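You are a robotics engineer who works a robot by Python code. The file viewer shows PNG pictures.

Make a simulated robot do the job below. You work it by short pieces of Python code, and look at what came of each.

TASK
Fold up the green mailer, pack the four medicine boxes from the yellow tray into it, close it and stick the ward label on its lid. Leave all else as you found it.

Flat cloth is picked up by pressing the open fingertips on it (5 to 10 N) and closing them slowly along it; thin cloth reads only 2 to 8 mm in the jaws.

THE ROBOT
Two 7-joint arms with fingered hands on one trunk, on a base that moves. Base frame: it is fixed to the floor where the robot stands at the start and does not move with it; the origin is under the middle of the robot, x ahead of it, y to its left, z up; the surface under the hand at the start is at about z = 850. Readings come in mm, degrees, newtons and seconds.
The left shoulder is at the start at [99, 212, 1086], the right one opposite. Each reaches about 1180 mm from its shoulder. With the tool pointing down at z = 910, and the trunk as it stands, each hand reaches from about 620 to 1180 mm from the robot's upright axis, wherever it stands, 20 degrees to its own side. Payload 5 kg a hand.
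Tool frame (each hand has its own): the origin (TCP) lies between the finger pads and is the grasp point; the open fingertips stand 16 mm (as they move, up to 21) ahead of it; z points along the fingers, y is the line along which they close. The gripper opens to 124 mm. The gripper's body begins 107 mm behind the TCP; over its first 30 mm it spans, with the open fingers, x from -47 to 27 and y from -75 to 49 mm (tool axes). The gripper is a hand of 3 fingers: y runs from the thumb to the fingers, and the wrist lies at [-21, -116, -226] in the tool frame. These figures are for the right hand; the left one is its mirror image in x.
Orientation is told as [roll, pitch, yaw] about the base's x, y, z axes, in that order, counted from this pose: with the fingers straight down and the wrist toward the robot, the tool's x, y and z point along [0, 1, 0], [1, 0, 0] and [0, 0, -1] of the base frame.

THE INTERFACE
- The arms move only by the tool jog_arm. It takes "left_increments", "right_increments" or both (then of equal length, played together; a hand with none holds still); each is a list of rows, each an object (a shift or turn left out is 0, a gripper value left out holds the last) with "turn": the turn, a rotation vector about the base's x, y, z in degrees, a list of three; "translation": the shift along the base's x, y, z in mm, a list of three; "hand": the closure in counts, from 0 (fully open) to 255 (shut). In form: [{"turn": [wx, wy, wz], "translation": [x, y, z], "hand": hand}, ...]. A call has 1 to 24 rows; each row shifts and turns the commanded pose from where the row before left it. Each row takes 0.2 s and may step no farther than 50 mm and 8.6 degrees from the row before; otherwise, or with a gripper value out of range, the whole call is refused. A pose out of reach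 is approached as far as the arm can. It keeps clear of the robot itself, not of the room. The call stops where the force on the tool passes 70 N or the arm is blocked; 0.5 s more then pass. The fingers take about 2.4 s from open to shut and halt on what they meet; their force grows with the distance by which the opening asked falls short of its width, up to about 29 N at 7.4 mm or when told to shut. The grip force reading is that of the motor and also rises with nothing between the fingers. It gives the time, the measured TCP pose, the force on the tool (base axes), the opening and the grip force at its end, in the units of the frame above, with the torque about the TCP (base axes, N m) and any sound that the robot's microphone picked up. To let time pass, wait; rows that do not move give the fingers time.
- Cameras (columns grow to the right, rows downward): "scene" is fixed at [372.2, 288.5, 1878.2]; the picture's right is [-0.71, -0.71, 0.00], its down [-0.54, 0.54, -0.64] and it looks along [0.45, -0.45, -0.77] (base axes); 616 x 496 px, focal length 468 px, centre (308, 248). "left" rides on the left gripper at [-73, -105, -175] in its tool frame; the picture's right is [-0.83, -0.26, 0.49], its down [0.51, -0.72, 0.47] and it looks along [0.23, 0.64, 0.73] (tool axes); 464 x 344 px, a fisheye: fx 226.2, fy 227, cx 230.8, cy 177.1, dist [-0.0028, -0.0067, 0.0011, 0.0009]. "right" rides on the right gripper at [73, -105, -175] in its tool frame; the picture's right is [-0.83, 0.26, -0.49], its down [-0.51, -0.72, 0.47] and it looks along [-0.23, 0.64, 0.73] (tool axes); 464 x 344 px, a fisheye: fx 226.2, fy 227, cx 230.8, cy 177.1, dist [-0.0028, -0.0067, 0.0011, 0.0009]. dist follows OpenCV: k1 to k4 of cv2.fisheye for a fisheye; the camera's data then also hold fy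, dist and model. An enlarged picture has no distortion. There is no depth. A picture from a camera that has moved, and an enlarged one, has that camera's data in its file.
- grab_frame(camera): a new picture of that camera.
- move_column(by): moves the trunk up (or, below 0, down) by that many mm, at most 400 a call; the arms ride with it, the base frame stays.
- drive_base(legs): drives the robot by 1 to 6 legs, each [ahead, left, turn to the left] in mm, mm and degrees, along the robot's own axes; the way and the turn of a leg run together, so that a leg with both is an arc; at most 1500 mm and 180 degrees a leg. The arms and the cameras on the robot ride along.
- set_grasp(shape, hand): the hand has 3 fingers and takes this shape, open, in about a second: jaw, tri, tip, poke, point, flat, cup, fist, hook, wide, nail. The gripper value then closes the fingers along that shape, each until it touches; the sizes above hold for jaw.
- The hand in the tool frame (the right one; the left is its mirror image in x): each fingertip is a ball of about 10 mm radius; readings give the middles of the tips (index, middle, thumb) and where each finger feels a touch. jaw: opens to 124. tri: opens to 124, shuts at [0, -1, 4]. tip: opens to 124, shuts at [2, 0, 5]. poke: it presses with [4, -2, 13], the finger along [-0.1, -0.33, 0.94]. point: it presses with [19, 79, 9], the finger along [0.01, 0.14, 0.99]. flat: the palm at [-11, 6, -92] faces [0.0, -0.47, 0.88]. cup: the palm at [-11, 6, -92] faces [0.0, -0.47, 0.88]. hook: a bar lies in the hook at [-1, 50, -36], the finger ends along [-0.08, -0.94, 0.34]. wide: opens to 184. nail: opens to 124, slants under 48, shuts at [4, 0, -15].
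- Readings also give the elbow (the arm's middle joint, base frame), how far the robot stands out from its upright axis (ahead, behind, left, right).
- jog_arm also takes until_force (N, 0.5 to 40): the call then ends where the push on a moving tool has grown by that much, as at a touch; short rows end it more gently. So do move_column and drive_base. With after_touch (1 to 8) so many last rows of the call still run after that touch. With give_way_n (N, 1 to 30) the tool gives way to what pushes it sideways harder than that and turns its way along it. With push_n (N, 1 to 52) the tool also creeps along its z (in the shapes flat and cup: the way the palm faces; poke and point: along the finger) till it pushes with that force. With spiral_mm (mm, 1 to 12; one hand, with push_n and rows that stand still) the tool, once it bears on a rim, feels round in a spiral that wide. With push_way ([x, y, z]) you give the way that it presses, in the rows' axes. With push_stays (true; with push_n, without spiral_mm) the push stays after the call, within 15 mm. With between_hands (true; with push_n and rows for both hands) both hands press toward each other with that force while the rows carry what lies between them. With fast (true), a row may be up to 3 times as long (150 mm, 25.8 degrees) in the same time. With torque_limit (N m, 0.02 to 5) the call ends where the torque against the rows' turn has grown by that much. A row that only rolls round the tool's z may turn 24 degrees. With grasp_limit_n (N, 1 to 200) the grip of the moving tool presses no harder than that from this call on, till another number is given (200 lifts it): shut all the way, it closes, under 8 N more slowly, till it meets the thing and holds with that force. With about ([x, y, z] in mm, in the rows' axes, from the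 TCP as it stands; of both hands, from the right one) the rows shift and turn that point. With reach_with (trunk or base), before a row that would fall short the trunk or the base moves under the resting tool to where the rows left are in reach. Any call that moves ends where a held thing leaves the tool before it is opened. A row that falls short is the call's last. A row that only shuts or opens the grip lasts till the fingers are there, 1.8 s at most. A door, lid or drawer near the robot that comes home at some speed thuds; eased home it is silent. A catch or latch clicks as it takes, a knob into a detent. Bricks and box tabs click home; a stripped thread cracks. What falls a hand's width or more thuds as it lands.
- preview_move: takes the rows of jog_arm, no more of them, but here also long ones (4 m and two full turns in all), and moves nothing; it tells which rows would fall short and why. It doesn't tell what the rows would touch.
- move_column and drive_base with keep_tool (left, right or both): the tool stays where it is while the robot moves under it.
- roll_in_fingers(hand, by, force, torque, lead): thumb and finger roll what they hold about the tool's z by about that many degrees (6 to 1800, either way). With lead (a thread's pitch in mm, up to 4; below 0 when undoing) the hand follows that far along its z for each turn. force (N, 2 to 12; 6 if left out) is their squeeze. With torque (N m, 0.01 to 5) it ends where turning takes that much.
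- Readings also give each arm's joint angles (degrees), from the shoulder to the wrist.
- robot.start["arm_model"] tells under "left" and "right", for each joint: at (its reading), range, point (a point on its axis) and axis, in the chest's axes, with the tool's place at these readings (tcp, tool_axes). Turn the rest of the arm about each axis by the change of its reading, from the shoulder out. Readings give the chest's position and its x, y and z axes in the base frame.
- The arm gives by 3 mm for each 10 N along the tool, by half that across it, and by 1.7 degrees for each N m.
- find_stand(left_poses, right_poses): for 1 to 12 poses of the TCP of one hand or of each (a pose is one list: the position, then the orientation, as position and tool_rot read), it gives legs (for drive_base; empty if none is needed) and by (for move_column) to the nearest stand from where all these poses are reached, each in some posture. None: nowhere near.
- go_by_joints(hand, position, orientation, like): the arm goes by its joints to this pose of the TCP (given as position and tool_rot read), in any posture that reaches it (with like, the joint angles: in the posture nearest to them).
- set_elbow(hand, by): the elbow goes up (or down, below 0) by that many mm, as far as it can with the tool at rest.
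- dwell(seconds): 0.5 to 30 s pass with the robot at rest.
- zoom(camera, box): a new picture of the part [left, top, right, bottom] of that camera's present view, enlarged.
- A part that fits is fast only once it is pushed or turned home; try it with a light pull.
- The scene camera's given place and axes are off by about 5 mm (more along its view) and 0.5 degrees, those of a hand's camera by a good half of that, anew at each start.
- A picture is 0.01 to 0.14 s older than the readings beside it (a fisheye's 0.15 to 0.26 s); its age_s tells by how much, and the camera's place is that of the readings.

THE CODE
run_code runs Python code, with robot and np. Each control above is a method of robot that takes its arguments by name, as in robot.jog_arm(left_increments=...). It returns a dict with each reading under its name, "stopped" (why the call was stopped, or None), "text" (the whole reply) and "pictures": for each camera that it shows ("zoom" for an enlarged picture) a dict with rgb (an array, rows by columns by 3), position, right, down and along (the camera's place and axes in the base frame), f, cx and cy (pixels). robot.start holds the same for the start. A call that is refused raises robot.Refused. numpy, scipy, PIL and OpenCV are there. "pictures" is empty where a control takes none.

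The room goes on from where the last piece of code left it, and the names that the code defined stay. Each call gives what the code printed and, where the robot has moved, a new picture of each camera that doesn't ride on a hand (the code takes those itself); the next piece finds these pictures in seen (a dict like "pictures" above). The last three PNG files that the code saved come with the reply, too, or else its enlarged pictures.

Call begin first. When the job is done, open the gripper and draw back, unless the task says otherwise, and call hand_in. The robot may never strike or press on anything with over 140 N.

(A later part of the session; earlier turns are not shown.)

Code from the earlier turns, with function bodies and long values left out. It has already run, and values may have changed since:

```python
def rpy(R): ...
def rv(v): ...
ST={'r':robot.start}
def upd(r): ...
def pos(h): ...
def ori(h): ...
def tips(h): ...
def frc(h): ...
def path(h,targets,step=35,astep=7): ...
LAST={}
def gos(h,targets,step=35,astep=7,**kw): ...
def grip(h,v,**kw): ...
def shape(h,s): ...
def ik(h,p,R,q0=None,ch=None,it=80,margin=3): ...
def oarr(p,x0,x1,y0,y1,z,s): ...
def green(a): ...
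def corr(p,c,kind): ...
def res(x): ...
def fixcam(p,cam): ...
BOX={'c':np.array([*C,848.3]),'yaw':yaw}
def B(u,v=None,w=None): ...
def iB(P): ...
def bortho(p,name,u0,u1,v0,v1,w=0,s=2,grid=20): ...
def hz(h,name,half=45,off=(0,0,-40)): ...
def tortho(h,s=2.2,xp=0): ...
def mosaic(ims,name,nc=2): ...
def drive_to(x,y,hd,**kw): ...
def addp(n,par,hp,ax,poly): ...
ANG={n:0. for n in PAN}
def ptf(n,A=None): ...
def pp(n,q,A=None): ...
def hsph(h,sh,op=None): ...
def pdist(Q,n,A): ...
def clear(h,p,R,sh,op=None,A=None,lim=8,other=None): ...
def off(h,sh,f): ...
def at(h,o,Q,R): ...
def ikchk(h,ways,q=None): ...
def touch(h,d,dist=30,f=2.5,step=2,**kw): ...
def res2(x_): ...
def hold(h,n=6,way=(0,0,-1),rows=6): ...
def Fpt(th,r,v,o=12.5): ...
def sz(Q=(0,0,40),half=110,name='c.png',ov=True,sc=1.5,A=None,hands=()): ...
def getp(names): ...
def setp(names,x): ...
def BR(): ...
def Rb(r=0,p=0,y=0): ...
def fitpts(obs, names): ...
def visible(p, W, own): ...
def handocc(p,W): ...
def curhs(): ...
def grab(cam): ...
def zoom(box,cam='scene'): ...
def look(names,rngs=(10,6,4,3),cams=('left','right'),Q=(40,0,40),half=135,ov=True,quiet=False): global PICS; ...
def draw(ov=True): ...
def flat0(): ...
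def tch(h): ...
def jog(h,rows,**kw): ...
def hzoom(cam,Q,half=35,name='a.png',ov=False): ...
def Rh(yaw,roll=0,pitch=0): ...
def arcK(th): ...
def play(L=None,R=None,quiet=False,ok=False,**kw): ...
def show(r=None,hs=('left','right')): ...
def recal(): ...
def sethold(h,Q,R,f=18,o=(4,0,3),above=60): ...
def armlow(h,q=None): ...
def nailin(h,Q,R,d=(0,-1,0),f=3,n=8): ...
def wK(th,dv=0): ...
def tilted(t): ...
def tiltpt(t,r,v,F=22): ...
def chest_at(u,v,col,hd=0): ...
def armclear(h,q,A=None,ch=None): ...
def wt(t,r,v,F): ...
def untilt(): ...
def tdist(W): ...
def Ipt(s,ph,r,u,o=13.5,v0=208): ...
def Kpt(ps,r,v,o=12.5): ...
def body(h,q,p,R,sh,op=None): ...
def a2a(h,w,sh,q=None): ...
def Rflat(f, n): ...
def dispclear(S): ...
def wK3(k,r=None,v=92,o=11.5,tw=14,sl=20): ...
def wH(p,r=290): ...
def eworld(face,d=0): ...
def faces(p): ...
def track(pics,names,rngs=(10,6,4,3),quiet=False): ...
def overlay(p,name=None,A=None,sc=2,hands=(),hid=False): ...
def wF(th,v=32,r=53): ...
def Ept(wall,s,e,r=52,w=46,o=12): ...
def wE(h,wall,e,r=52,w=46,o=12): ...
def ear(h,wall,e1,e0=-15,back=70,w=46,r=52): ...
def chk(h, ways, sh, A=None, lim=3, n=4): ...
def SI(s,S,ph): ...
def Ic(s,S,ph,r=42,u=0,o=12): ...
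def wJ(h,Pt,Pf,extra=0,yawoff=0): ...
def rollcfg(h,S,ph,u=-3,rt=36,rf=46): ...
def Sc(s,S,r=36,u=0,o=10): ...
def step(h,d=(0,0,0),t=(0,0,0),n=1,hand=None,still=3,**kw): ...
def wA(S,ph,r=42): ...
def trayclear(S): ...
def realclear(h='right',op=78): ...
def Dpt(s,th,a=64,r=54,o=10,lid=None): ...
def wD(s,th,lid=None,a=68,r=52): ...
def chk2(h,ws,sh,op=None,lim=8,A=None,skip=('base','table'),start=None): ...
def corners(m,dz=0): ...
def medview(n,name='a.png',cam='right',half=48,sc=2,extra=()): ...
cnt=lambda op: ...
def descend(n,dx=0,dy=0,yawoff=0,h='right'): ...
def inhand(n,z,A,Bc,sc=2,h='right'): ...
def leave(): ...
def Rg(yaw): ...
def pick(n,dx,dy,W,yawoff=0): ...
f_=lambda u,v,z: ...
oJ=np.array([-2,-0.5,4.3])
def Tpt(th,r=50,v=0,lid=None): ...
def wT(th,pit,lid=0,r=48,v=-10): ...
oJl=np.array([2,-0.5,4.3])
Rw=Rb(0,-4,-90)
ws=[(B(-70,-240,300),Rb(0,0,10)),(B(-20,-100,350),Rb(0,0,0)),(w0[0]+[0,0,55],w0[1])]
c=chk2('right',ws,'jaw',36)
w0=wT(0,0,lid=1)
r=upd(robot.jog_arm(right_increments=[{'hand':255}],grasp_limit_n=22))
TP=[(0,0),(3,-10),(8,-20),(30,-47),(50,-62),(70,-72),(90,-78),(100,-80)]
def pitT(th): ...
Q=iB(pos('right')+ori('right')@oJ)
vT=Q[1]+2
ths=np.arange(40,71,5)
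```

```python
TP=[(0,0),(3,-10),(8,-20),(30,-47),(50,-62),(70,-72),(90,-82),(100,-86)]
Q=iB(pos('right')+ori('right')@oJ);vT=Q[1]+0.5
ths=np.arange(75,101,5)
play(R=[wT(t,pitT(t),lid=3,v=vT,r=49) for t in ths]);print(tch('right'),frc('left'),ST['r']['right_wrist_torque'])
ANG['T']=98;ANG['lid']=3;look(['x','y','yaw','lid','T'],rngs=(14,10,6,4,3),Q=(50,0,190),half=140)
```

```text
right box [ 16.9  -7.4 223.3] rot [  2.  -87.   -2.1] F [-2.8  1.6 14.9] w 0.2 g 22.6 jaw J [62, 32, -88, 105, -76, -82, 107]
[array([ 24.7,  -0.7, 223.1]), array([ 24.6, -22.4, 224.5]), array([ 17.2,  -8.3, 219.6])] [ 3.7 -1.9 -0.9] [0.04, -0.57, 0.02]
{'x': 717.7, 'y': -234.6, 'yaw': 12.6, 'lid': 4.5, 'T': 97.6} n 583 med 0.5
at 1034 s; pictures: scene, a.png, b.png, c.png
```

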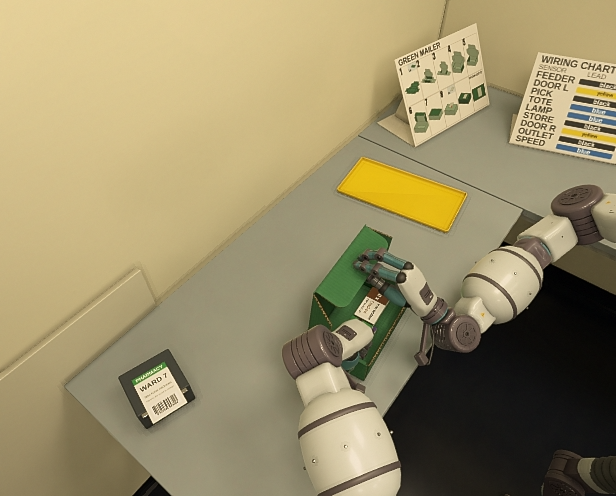

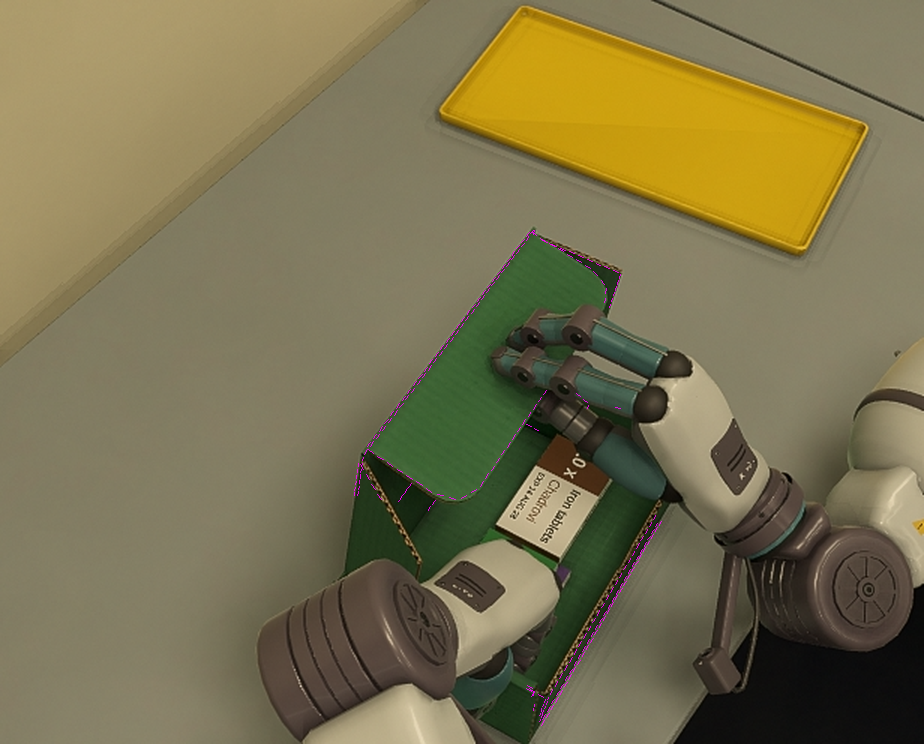

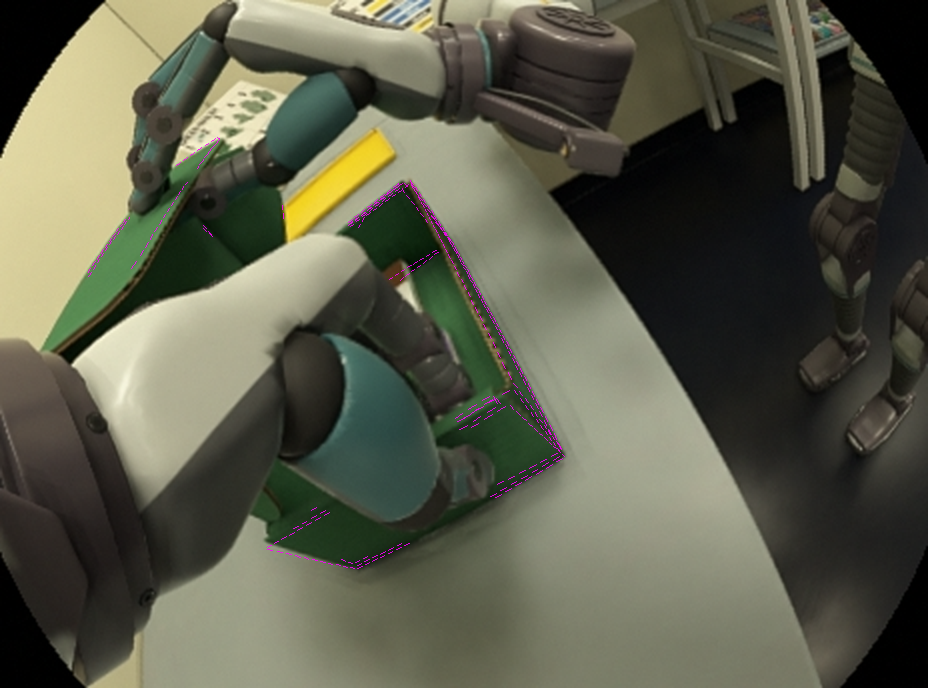

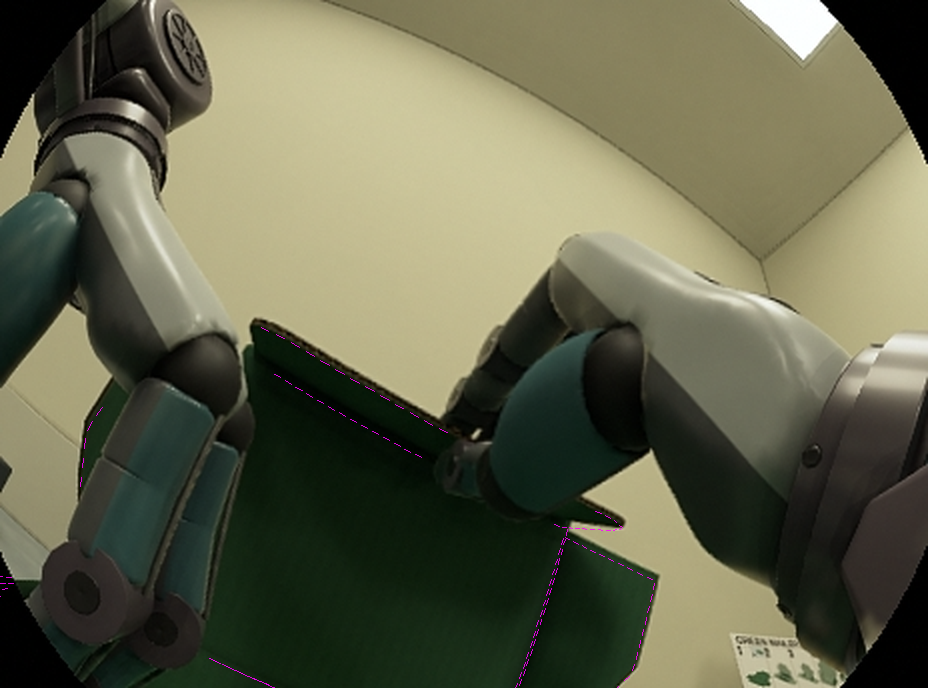

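```python
play(R=[wT(t,np.interp(t,[66,100],[-69,-86]),lid=3,v=vT,r=49) for t in np.arange(96,65,-5)]);print(tch('right'),ST['r']['right_wrist_torque'])
grip('right',cnt(30))
R=ori('right')
gos('right',[(pos('right')-R[:,2]*60,R),(B(-90,-150,290),Rb(0,-35,30))])
grip('left',cnt(34))
gos('left',[at('left',oJl,(-46,128,115),Rw),at('left',oJl,(-44,230,150),Rw)],quiet=True)
ANG['T']=66;look(['x','y','yaw','lid','T','K','F','DL','DR','SL','SR'],rngs=(14,10,6,4,3),Q=(30,0,120),half=140)
```

```text
right box [ 23.8  -6.6 244.5] rot [ -0.3 -68.3   0.1] F [-0.8 -2.6  3.5] w 0.2 g 22.2 jaw J [65, 34, -83, 116, -51, -78, 93]
[array([ 30.1,   2.5, 241.3]), array([ 28.6, -22.3, 240.9]), array([ 24.4,  -6.4, 238.8])] [0.03, -0.15, 0.0]
right box [ 24.5  -4.9 246.5] rot [ -0.  -68.7   0. ] F [ 0.  -0.7 -0.1] w 31.9 g 0.1 jaw J [65, 34, -83, 116, -51, -78, 93]
right box [ -90.7 -151.3  285.5] rot [ -0.5 -34.3  30.4] F [-0.4 -1.8  0.4] w 31.6 g 0.1 jaw J [86, 72, -85, 136, 15, -35, 69]
left box [-43.4 125.8  60.2] rot [  0.2  -3.9 -92.7] F [-0.5  0.2 -0.6] w 33.4 g 0.1 jaw J [53, 40, -43, 95, 88, -76, -56]
{'x': 719.7, 'y': -233.6, 'yaw': 11.7, 'lid': 0.9, 'T': 66.5, 'K': 91.9, 'F': 85.9, 'DL': 66.2, 'DR': 67.7, 'SL': 87.0, 'SR': 90.4} n 1166 med 0.41
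at 1045 s; pictures: scene, a.png, b.png, c.png
```

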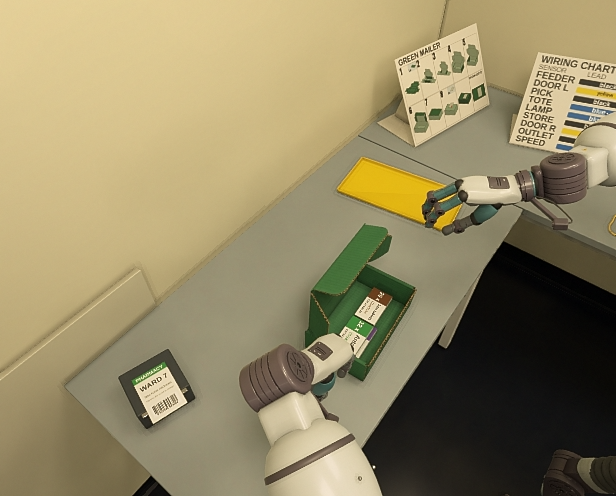

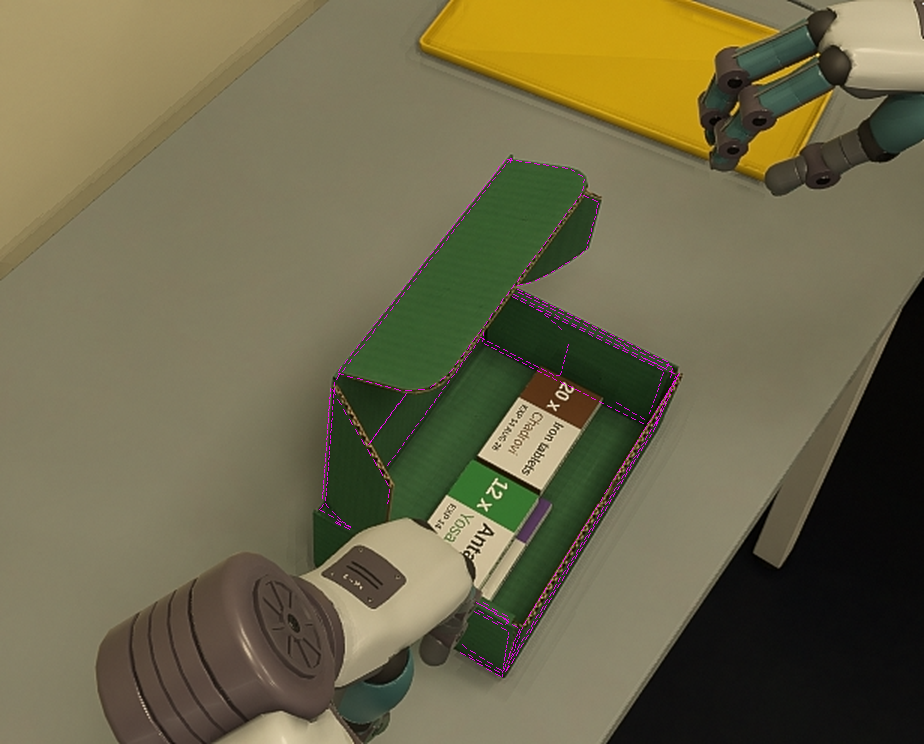

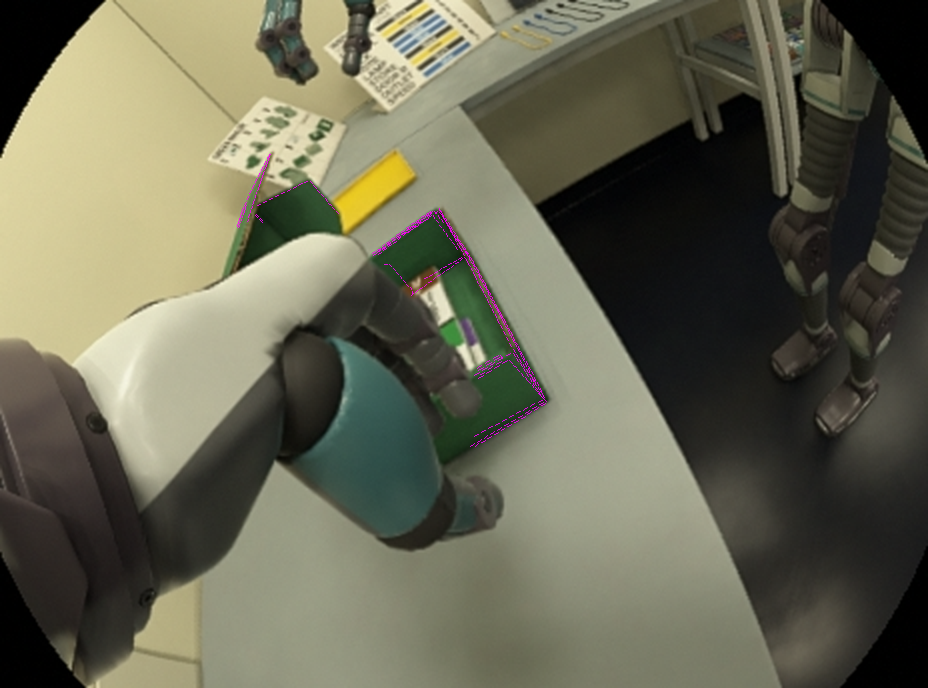

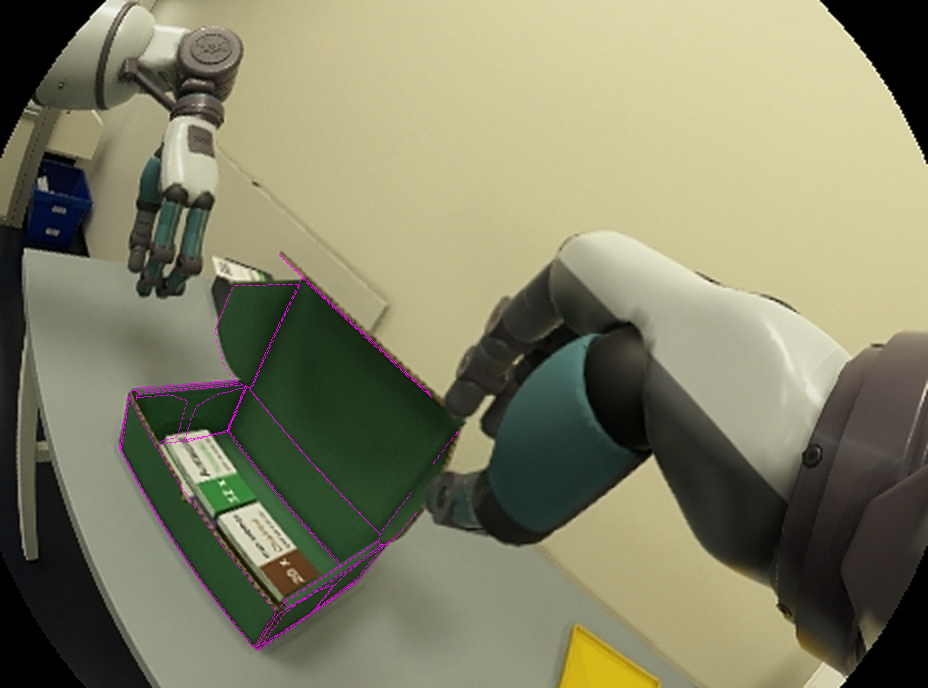

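```python
def wC(s,th,lid,a=118,r=28): return wD(s,th,lid=lid,a=a,r=r)
gos('left',[(B(0,290,200),Rb(0,-20,-86))],quiet=True);shape('left','point')
gos('right',[(B(-20,-290,230),Rb(0,-25,70)),(B(20,-290,200),Rb(0,-28,86))],quiet=True);shape('right','point')
l0=ANG['lid']
for s,h in ((1,'left'),(-1,'right')):
    q=None
    for th,l in [(40,l0),(66,l0),(96,l0),(96,20),(96,40),(96,55),(96,66)]:
        w=wC(s,th,l);q,e1,e2=ik(h,w[0],w[1],q)
        A={'DL':max(th,66),'DR':max(th,67),'lid':l}
        print(h,th,l,Dpt(s,th,118,28,lid=l).round(),np.round(q).astype(int),round(e1,1),{k:v for k,v in clear(h,w[0],w[1],'point',A=A,lim=7).items() if not k.endswith('ix3')})
```

```text
left box [ -0.2 290.9 200.9] rot [ -0.4 -20.2 -86.1] F [ 1.1 -0.6 -0.2] w 0.0 g 0.0 point J [55, 49, -28, 84, 110, -84, -67]
[[-18.4, 80.5, -1.4], [12.7, -7.5, -66.4], [-24.4, 38.3, -32.9]]
right box [  22.  -289.6  198.1] rot [  0.  -28.   85.9] F [ 0.3 -0.2  0.5] w 0.0 g 0.1 point J [84, 57, -80, 77, 147, -66, -88]
[[18.8, 81.9, -2.5], [-13.9, -10.3, -63.3], [24.1, 40.0, -32.2]]
left 40 0.9376961814698668 [ 62. 144. 193.] [ 59  36 -29  69 109 -83 -74] 0.0 {}
left 66 0.9376961814698668 [ 50. 137. 193.] [ 57  37 -28  72 108 -82 -73] 0.0 {'DL:ixT': 1.3}
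left 96 0.9376961814698668 [ 42. 123. 192.] [ 56  37 -28  74 108 -80 -72] 0.0 {'DL:ixT': 1.3}
left 96 20 [  6. 123. 175.] [ 50  39 -26  81 108 -79 -71] 0.0 {'DL:ixT': 1.3}
left 96 40 [-23. 123. 145.] [ 45  39 -24  84 107 -77 -72] 0.0 {'DL:ixT': 1.2}
left 96 55 [-38. 123. 116.] [ 42  39 -23  85 106 -77 -73] 0.0 {'DL:ixT': 1.2}
left 96 66 [-43. 123.  94.] [ 40  38 -23  84 106 -76 -75] 0.0 {'DL:ixT': 1.2}
right 40 0.9376961814698668 [  62. -144.  193.] [ 61  37 -35  70 111 -78 -74] 0.0 {}
right 66 0.9376961814698668 [  50. -137.  193.] [ 58  35 -30  73 107 -80 -72] 0.0 {'DR:ixT': 1.8}
right 96 0.9376961814698668 [  42. -123.  192.] [ 56  35 -29  75 106 -79 -70] 0.0 {'DR:ixT': 1.3}
right 96 20 [   6. -123.  175.] [ 51  37 -27  82 106 -77 -69] 0.0 {'DR:ixT': 1.3}
right 96 40 [ -23. -123.  145.] [ 46  38 -25  85 106 -76 -70] 0.0 {'DR:ixT': 1.2}
right 96 55 [ -38. -123.  116.] [ 43  38 -24  86 105 -75 -72] 0.0 {'DR:ixT': 1.2}
right 96 66 [ -43. -123.   94.] [ 41  37 -24  85 104 -75 -74] 0.0 {'DR:ixT': 1.2}
at 1053 s; pictures: scene
```

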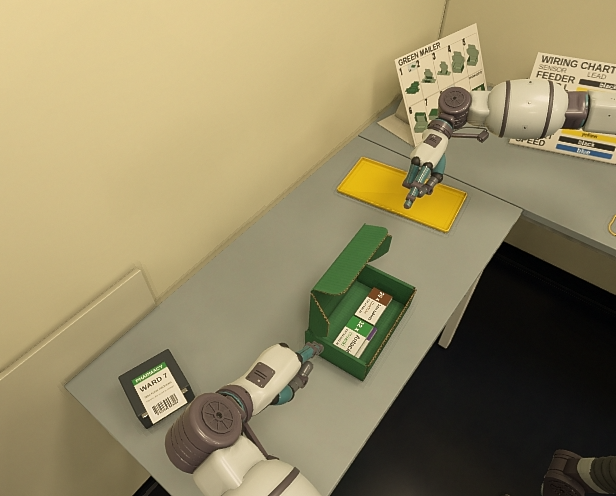

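```python
print(ST['r']['right_elbow'],ST['r']['left_elbow'])
r=upd(robot.set_elbow(hand='right',by=-130));show(r,['right']);print(r['right_elbow'],r['right_fingertips'][0],r['left_fingertips'][0])
def both(tl,tr,step=30,**kw):
    L=path('left',tl,step,7);R=path('right',tr,step,7);n=max(len(L),len(R))
    return play(L=L+[L[-1]]*(n-len(L)),R=R+[R[-1]]*(n-len(R)),**kw)
Rz=rv([0,0,BOX['yaw']])
wl,wr=wC(1,66,l0),wC(-1,66,l0)
both([(wl[0]+Rz@[0,30,10],wl[1]),(wl[0]+Rz@[0,8,0],wl[1])],[(wr[0]+Rz@[0,-30,10],wr[1]),(wr[0]+Rz@[0,-8,0],wr[1])])
look(['x','y','yaw','lid'],Q=(30,0,120),half=140,quiet=False)
print(iB(tips('left')[0]),iB(tips('right')[0]),Dpt(1,66,118,28))
```

```text
[454.9, -907.1, 1258.8] [202.5, 223.7, 1125.3]
right box [  21.  -288.7  198.9] rot [  0.1 -28.   85.8] F [-0.4  0.2 -0.4] w 119.0 g 0.0 point J [60, 47, -35, 77, 120, -80, -74]
[435.6, -862.2, 1136.8] [18.6, 78.0, -0.3] [-19.1, 78.2, -0.5]
left box [ 65.6 215.2 154.4] rot [  0.1 -28.1 -86.2] F [0.2 1.1 0.1] w 0.0 g 0.0 point J [58, 38, -30, 72, 110, -81, -74]
right box [  63.5 -219.5  155.9] rot [  0.1 -27.7  84.4] F [ 0.2 -0.6  1.1] w 119.0 g 0.0 point J [61, 40, -38, 72, 114, -76, -74]
{'x': 717.1, 'y': -234.4, 'yaw': 11.5, 'lid': 0.0} n 1330 med 0.54
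[ 53.6 145.7 191.4] [  54.8 -148.8  192.2] [ 52.2 136.8 193.3]
at 1057 s; pictures: scene, a.png, b.png, c.png
```

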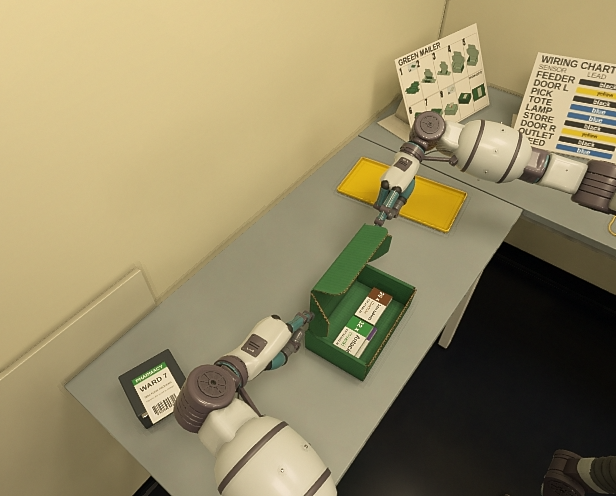

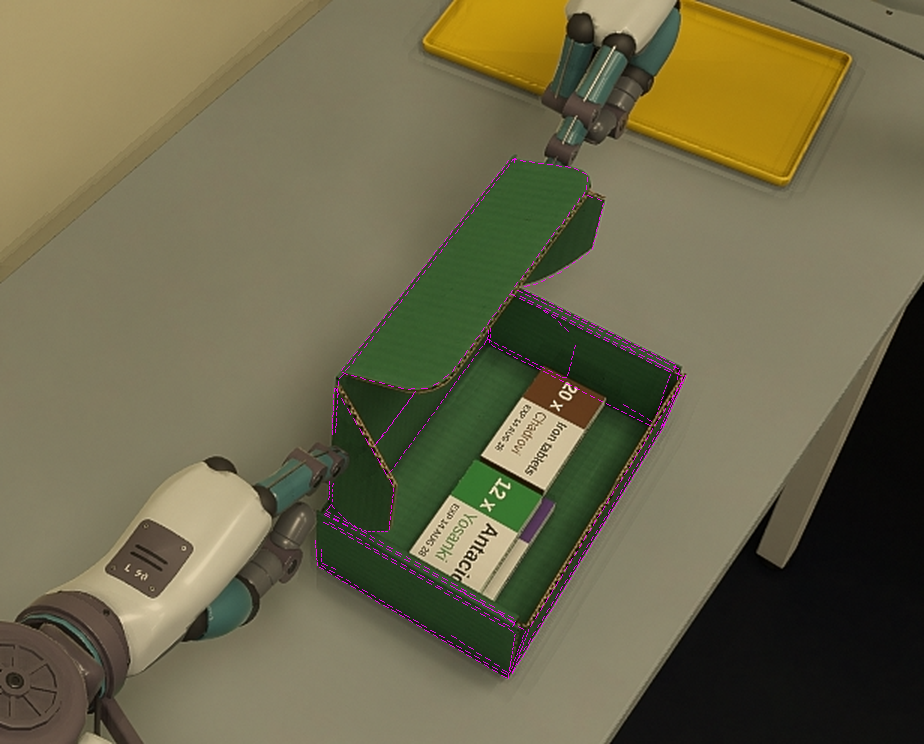

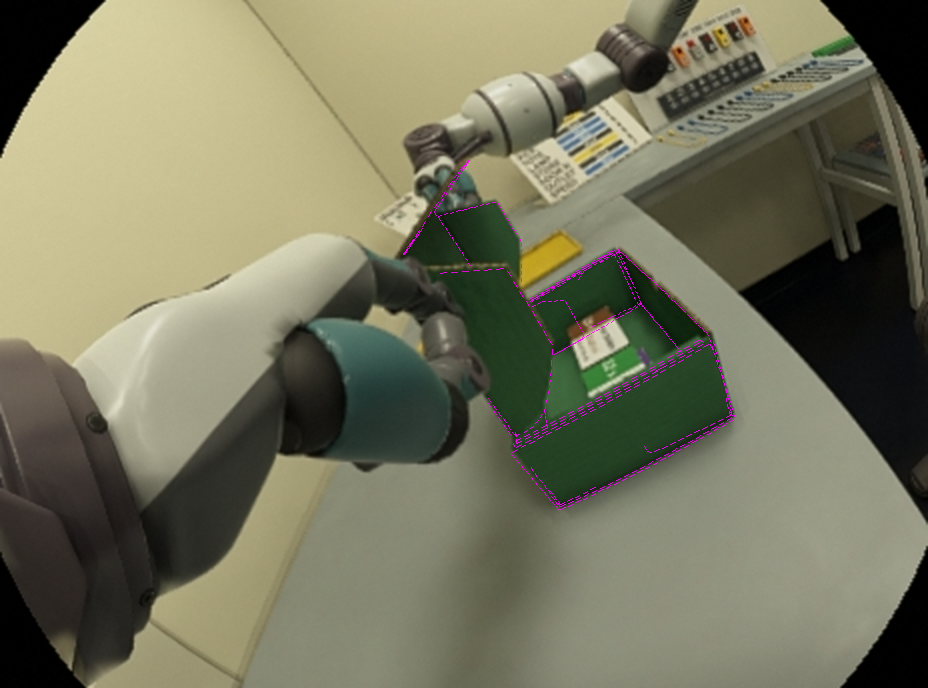

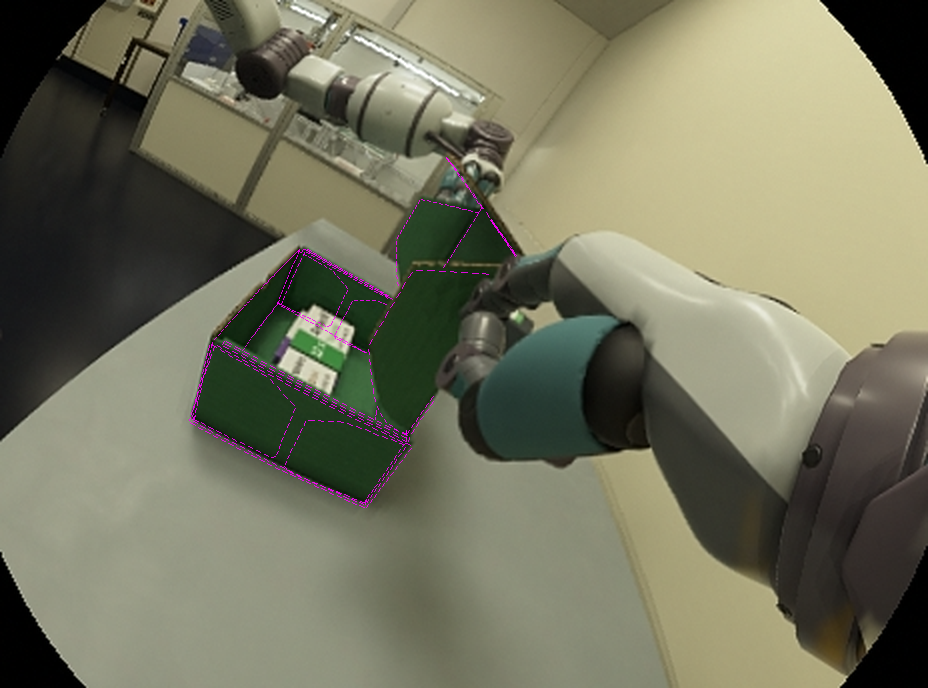

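```python
l0=0.5
ths=[66,72,78,84,90,94,97]
play(L=[wC(1,t,l0) for t in ths],R=[wC(-1,t,l0) for t in ths])
ANG.update({'DL':93,'DR':93})
look(['x','y','yaw','lid','DL','DR'],Q=(30,0,120),half=140)
Rz=rv([0,0,BOX['yaw']]);print(iB(tips('left')[0]),iB(tips('right')[0]),frc('left')@Rz,frc('right')@Rz)
```

```text
left box [ 56.  195.1 156.7] rot [  0.  -28.1 -85.9] F [-0.4  3.5  0.8] w 119.2 g 0.0 point J [56, 38, -30, 75, 110, -79, -72]
right box [  54.3 -196.   156.3] rot [ -0.3 -28.1  84.7] F [-0.6 -2.5 -0.6] w 119.0 g 0.0 point J [60, 40, -38, 76, 114, -73, -72]
{'x': 713.7, 'y': -235.6, 'yaw': 11.4, 'lid': 1.0, 'DL': 92.7, 'DR': 94.0} n 1286 med 0.51
[ 45.6 127.2 192.5] [  45.7 -126.   192.3] [-0.7  3.7 -0.4] [ 0.4 -2.6 -0.7]
at 1060 s; pictures: scene, a.png, b.png, c.png
```

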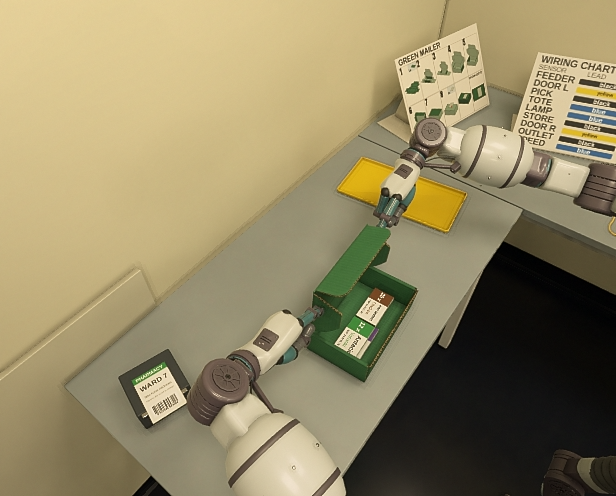

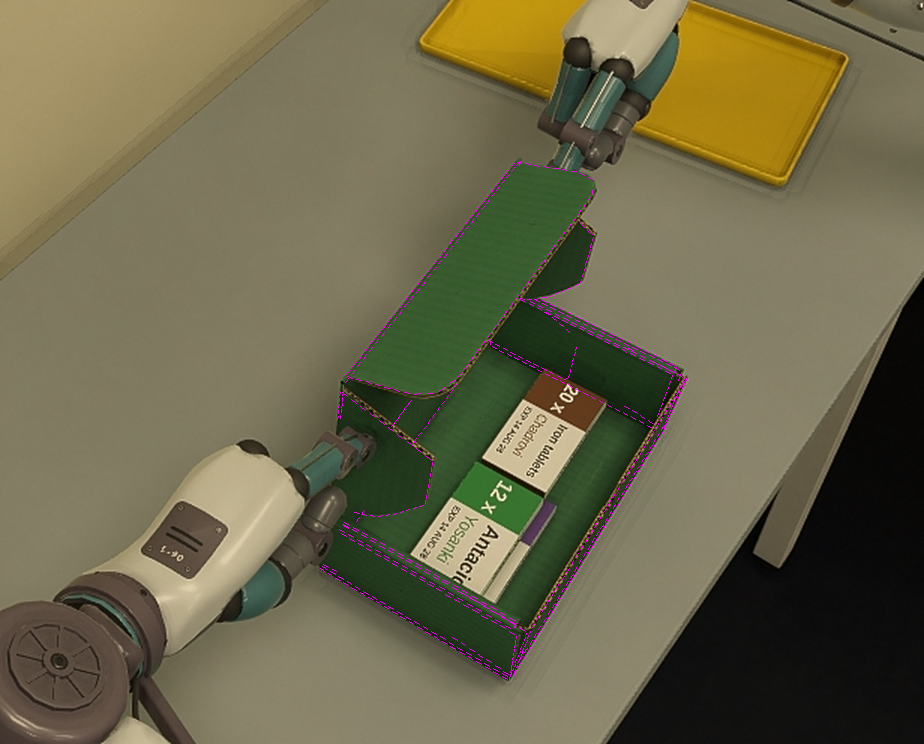

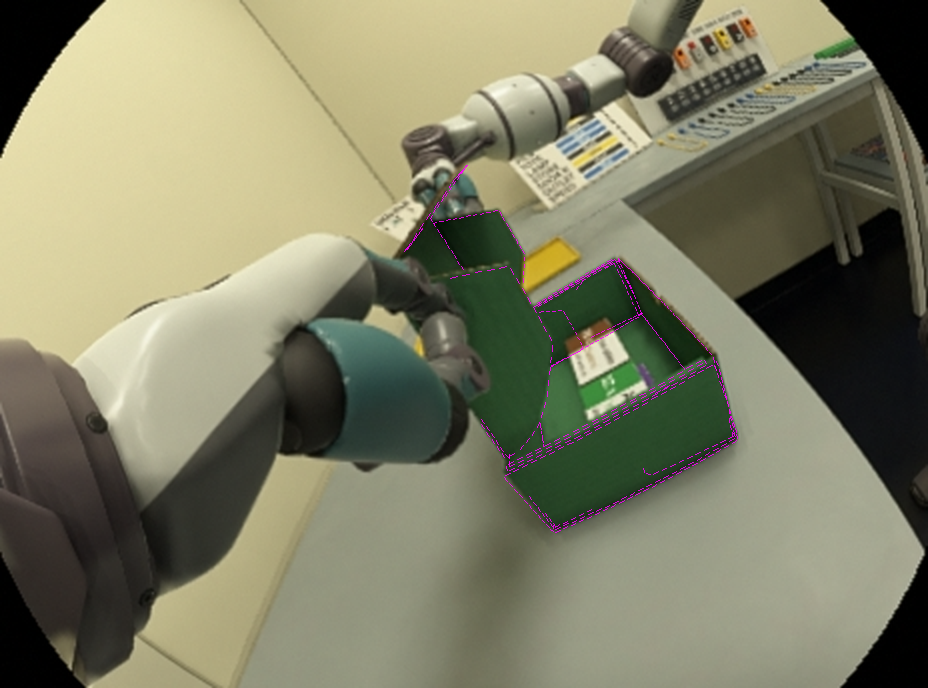

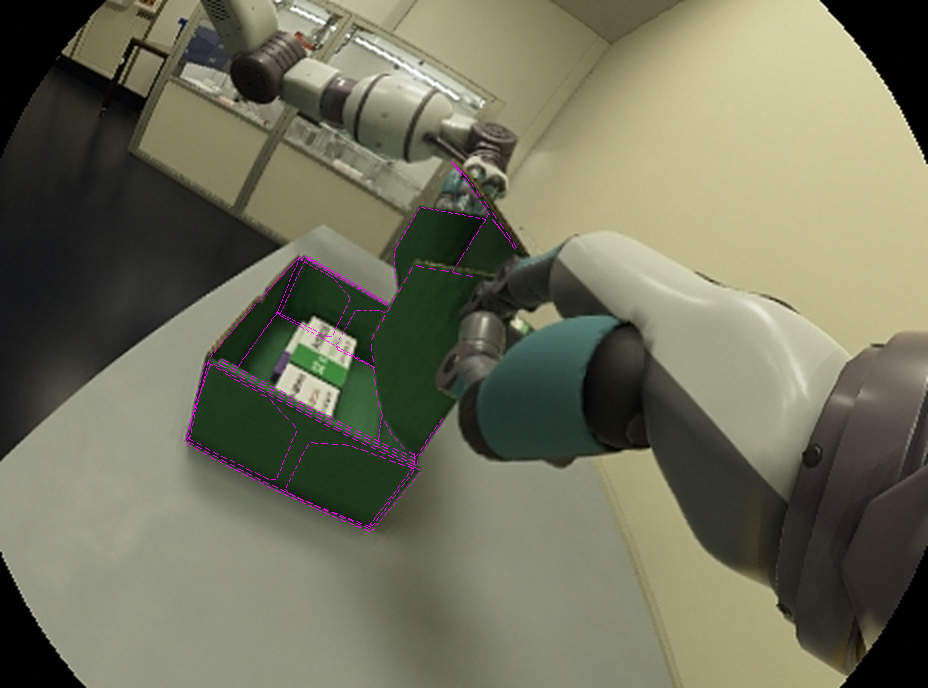

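```python
print(Dpt(1,100,118,26,lid=1))
ls=[1,3,6,9,12,15,18,21,24,27,30,32]
play(L=[wC(1,100.5,l,r=26) for l in ls],R=[wC(-1,100.5,l,r=26) for l in ls])
ANG.update({'DL':96,'DR':96,'lid':30})
look(['x','y','yaw','lid','DL','DR'],rngs=(14,10,6,4,3),Q=(20,0,100),half=120)
Rz=rv([0,0,BOX['yaw']]);print(iB(tips('left')[0]),iB(tips('right')[0]),frc('left')@Rz,frc('right')@Rz)
```

```text
[ 43.5 121.7 192.5]
left box [  3.1 191.1 121. ] rot [ -0.2 -27.7 -85.6] F [-0.1 -0.7 -0.4] w 0.0 g 0.0 point J [48, 42, -28, 84, 110, -75, -71]
right box [  -0.5 -190.7  120.5] rot [  0.  -28.   84.5] F [-0.3  1.3 -0.1] w 0.0 g 0.1 point J [52, 44, -38, 86, 115, -68, -71]
{'x': 709.2, 'y': -235.0, 'yaw': 11.4, 'lid': 28.5, 'DL': 104.1, 'DR': 76.8} n 779 med 0.51
[ -6.  119.9 156.6] [  -8.5 -123.1  156.7] [ 0.2 -0.   0.4] [-0.3  0.9 -0.4]
at 1064 s; pictures: scene, a.png, b.png, c.png
```

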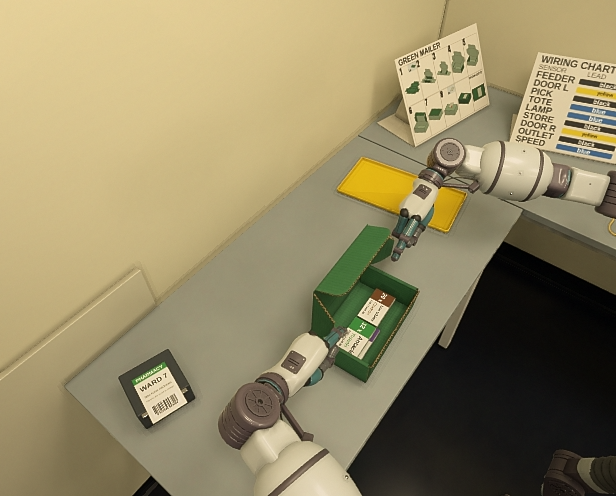

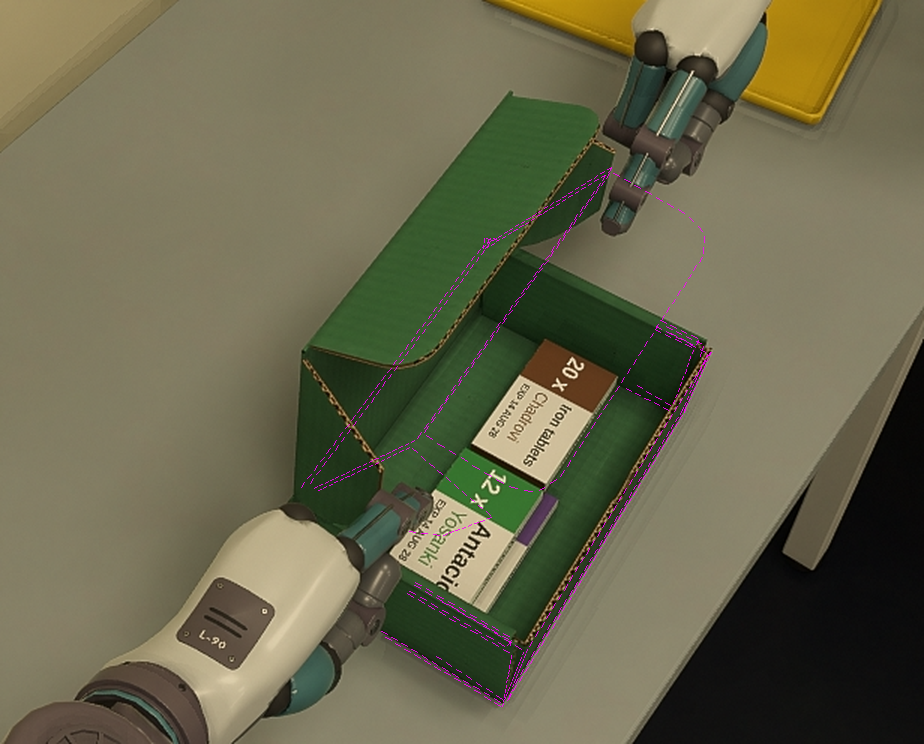

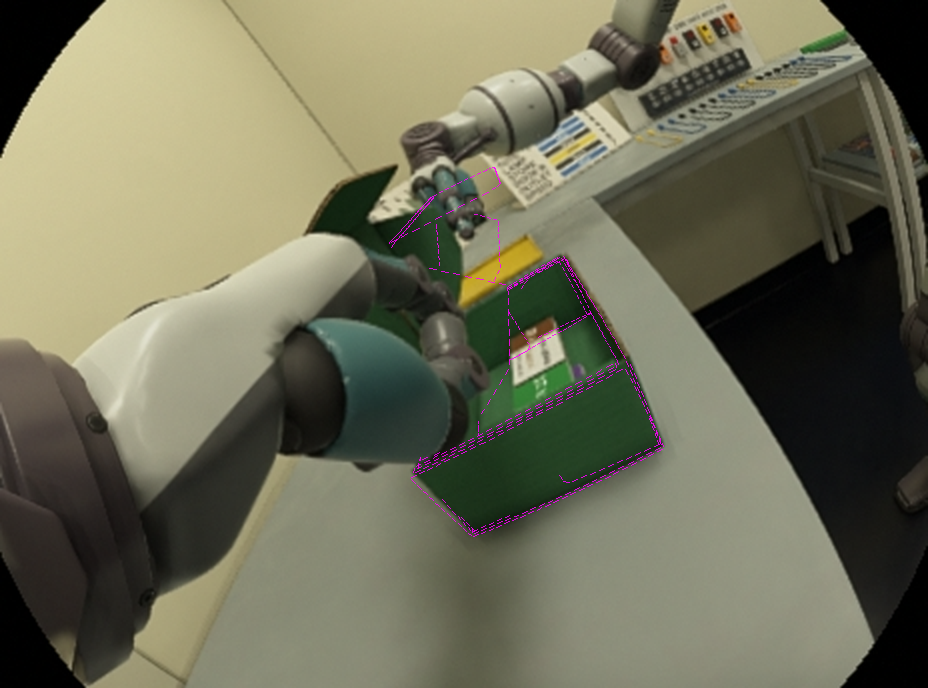

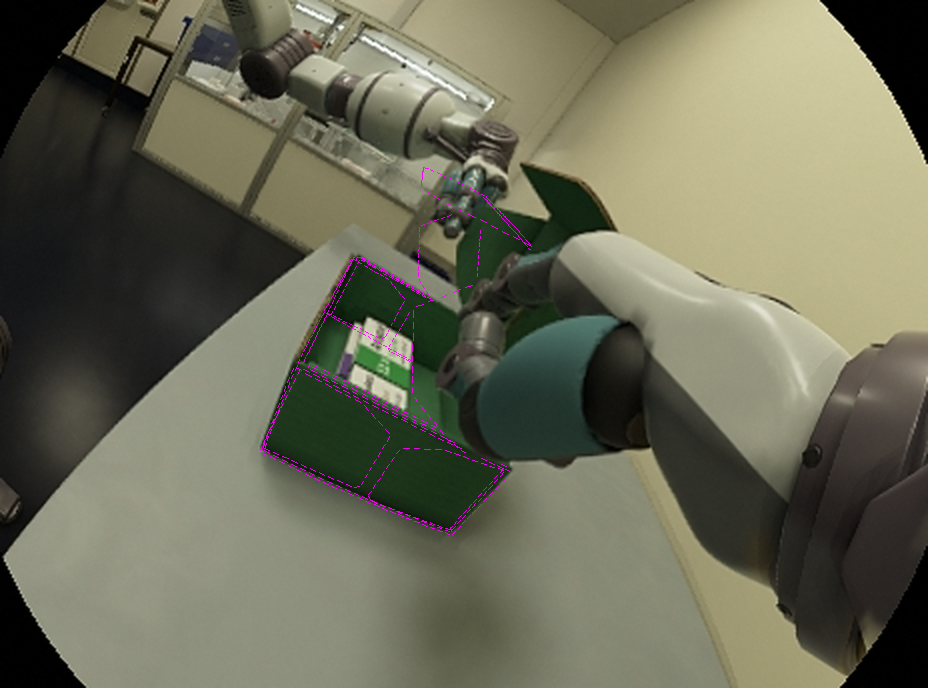

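```python
both([(B(20,280,190),Rb(0,-10,-65))],[(B(20,-280,190),Rb(0,-10,65))],quiet=True)
shape('left','jaw');shape('right','jaw')
r=upd(robot.jog_arm(left_increments=[{'hand':cnt(52)}],right_increments=[{'hand':cnt(52)}]));print(r['left_fingertips'],r['right_fingertips'])
ANG.update({'DL':67,'DR':68,'lid':1})
look(['x','y','yaw','lid','DL','DR','T','K'],rngs=(14,10,6,4,3),Q=(20,0,100),half=130)
```

```text
left box [ 18.6 281.4 190.3] rot [ -0.1 -10.1 -65.5] F [0.4 0.2 0.2] w 113.4 g 0.0 jaw J [53, 53, -31, 95, 94, -70, -43]
[[-9.1, 71.5, 4.1], [16.2, 61.4, 5.0], [-1.7, -66.9, 4.5]]
right box [  19.6 -280.2  191.1] rot [  0.  -10.2  64.8] F [-0.3 -0.  -0.3] w 116.1 g 0.1 jaw J [60, 55, -42, 96, 97, -64, -41]
[[9.0, 71.9, 3.3], [-14.7, 67.5, 5.4], [1.6, -67.9, 3.9]]
[[-8.4, 35.6, 5.0], [15.0, 35.7, 5.1], [-0.6, -37.1, 3.3]] [[9.1, 36.7, 4.2], [-16.2, 36.1, 5.2], [-0.1, -37.1, 2.8]]
{'x': 711.6, 'y': -237.0, 'yaw': 12.2, 'lid': -0.1, 'DL': 71.9, 'DR': 64.8, 'T': 65.3, 'K': 90.3} n 1741 med 0.48
at 1070 s; pictures: scene, a.png, b.png, c.png
```

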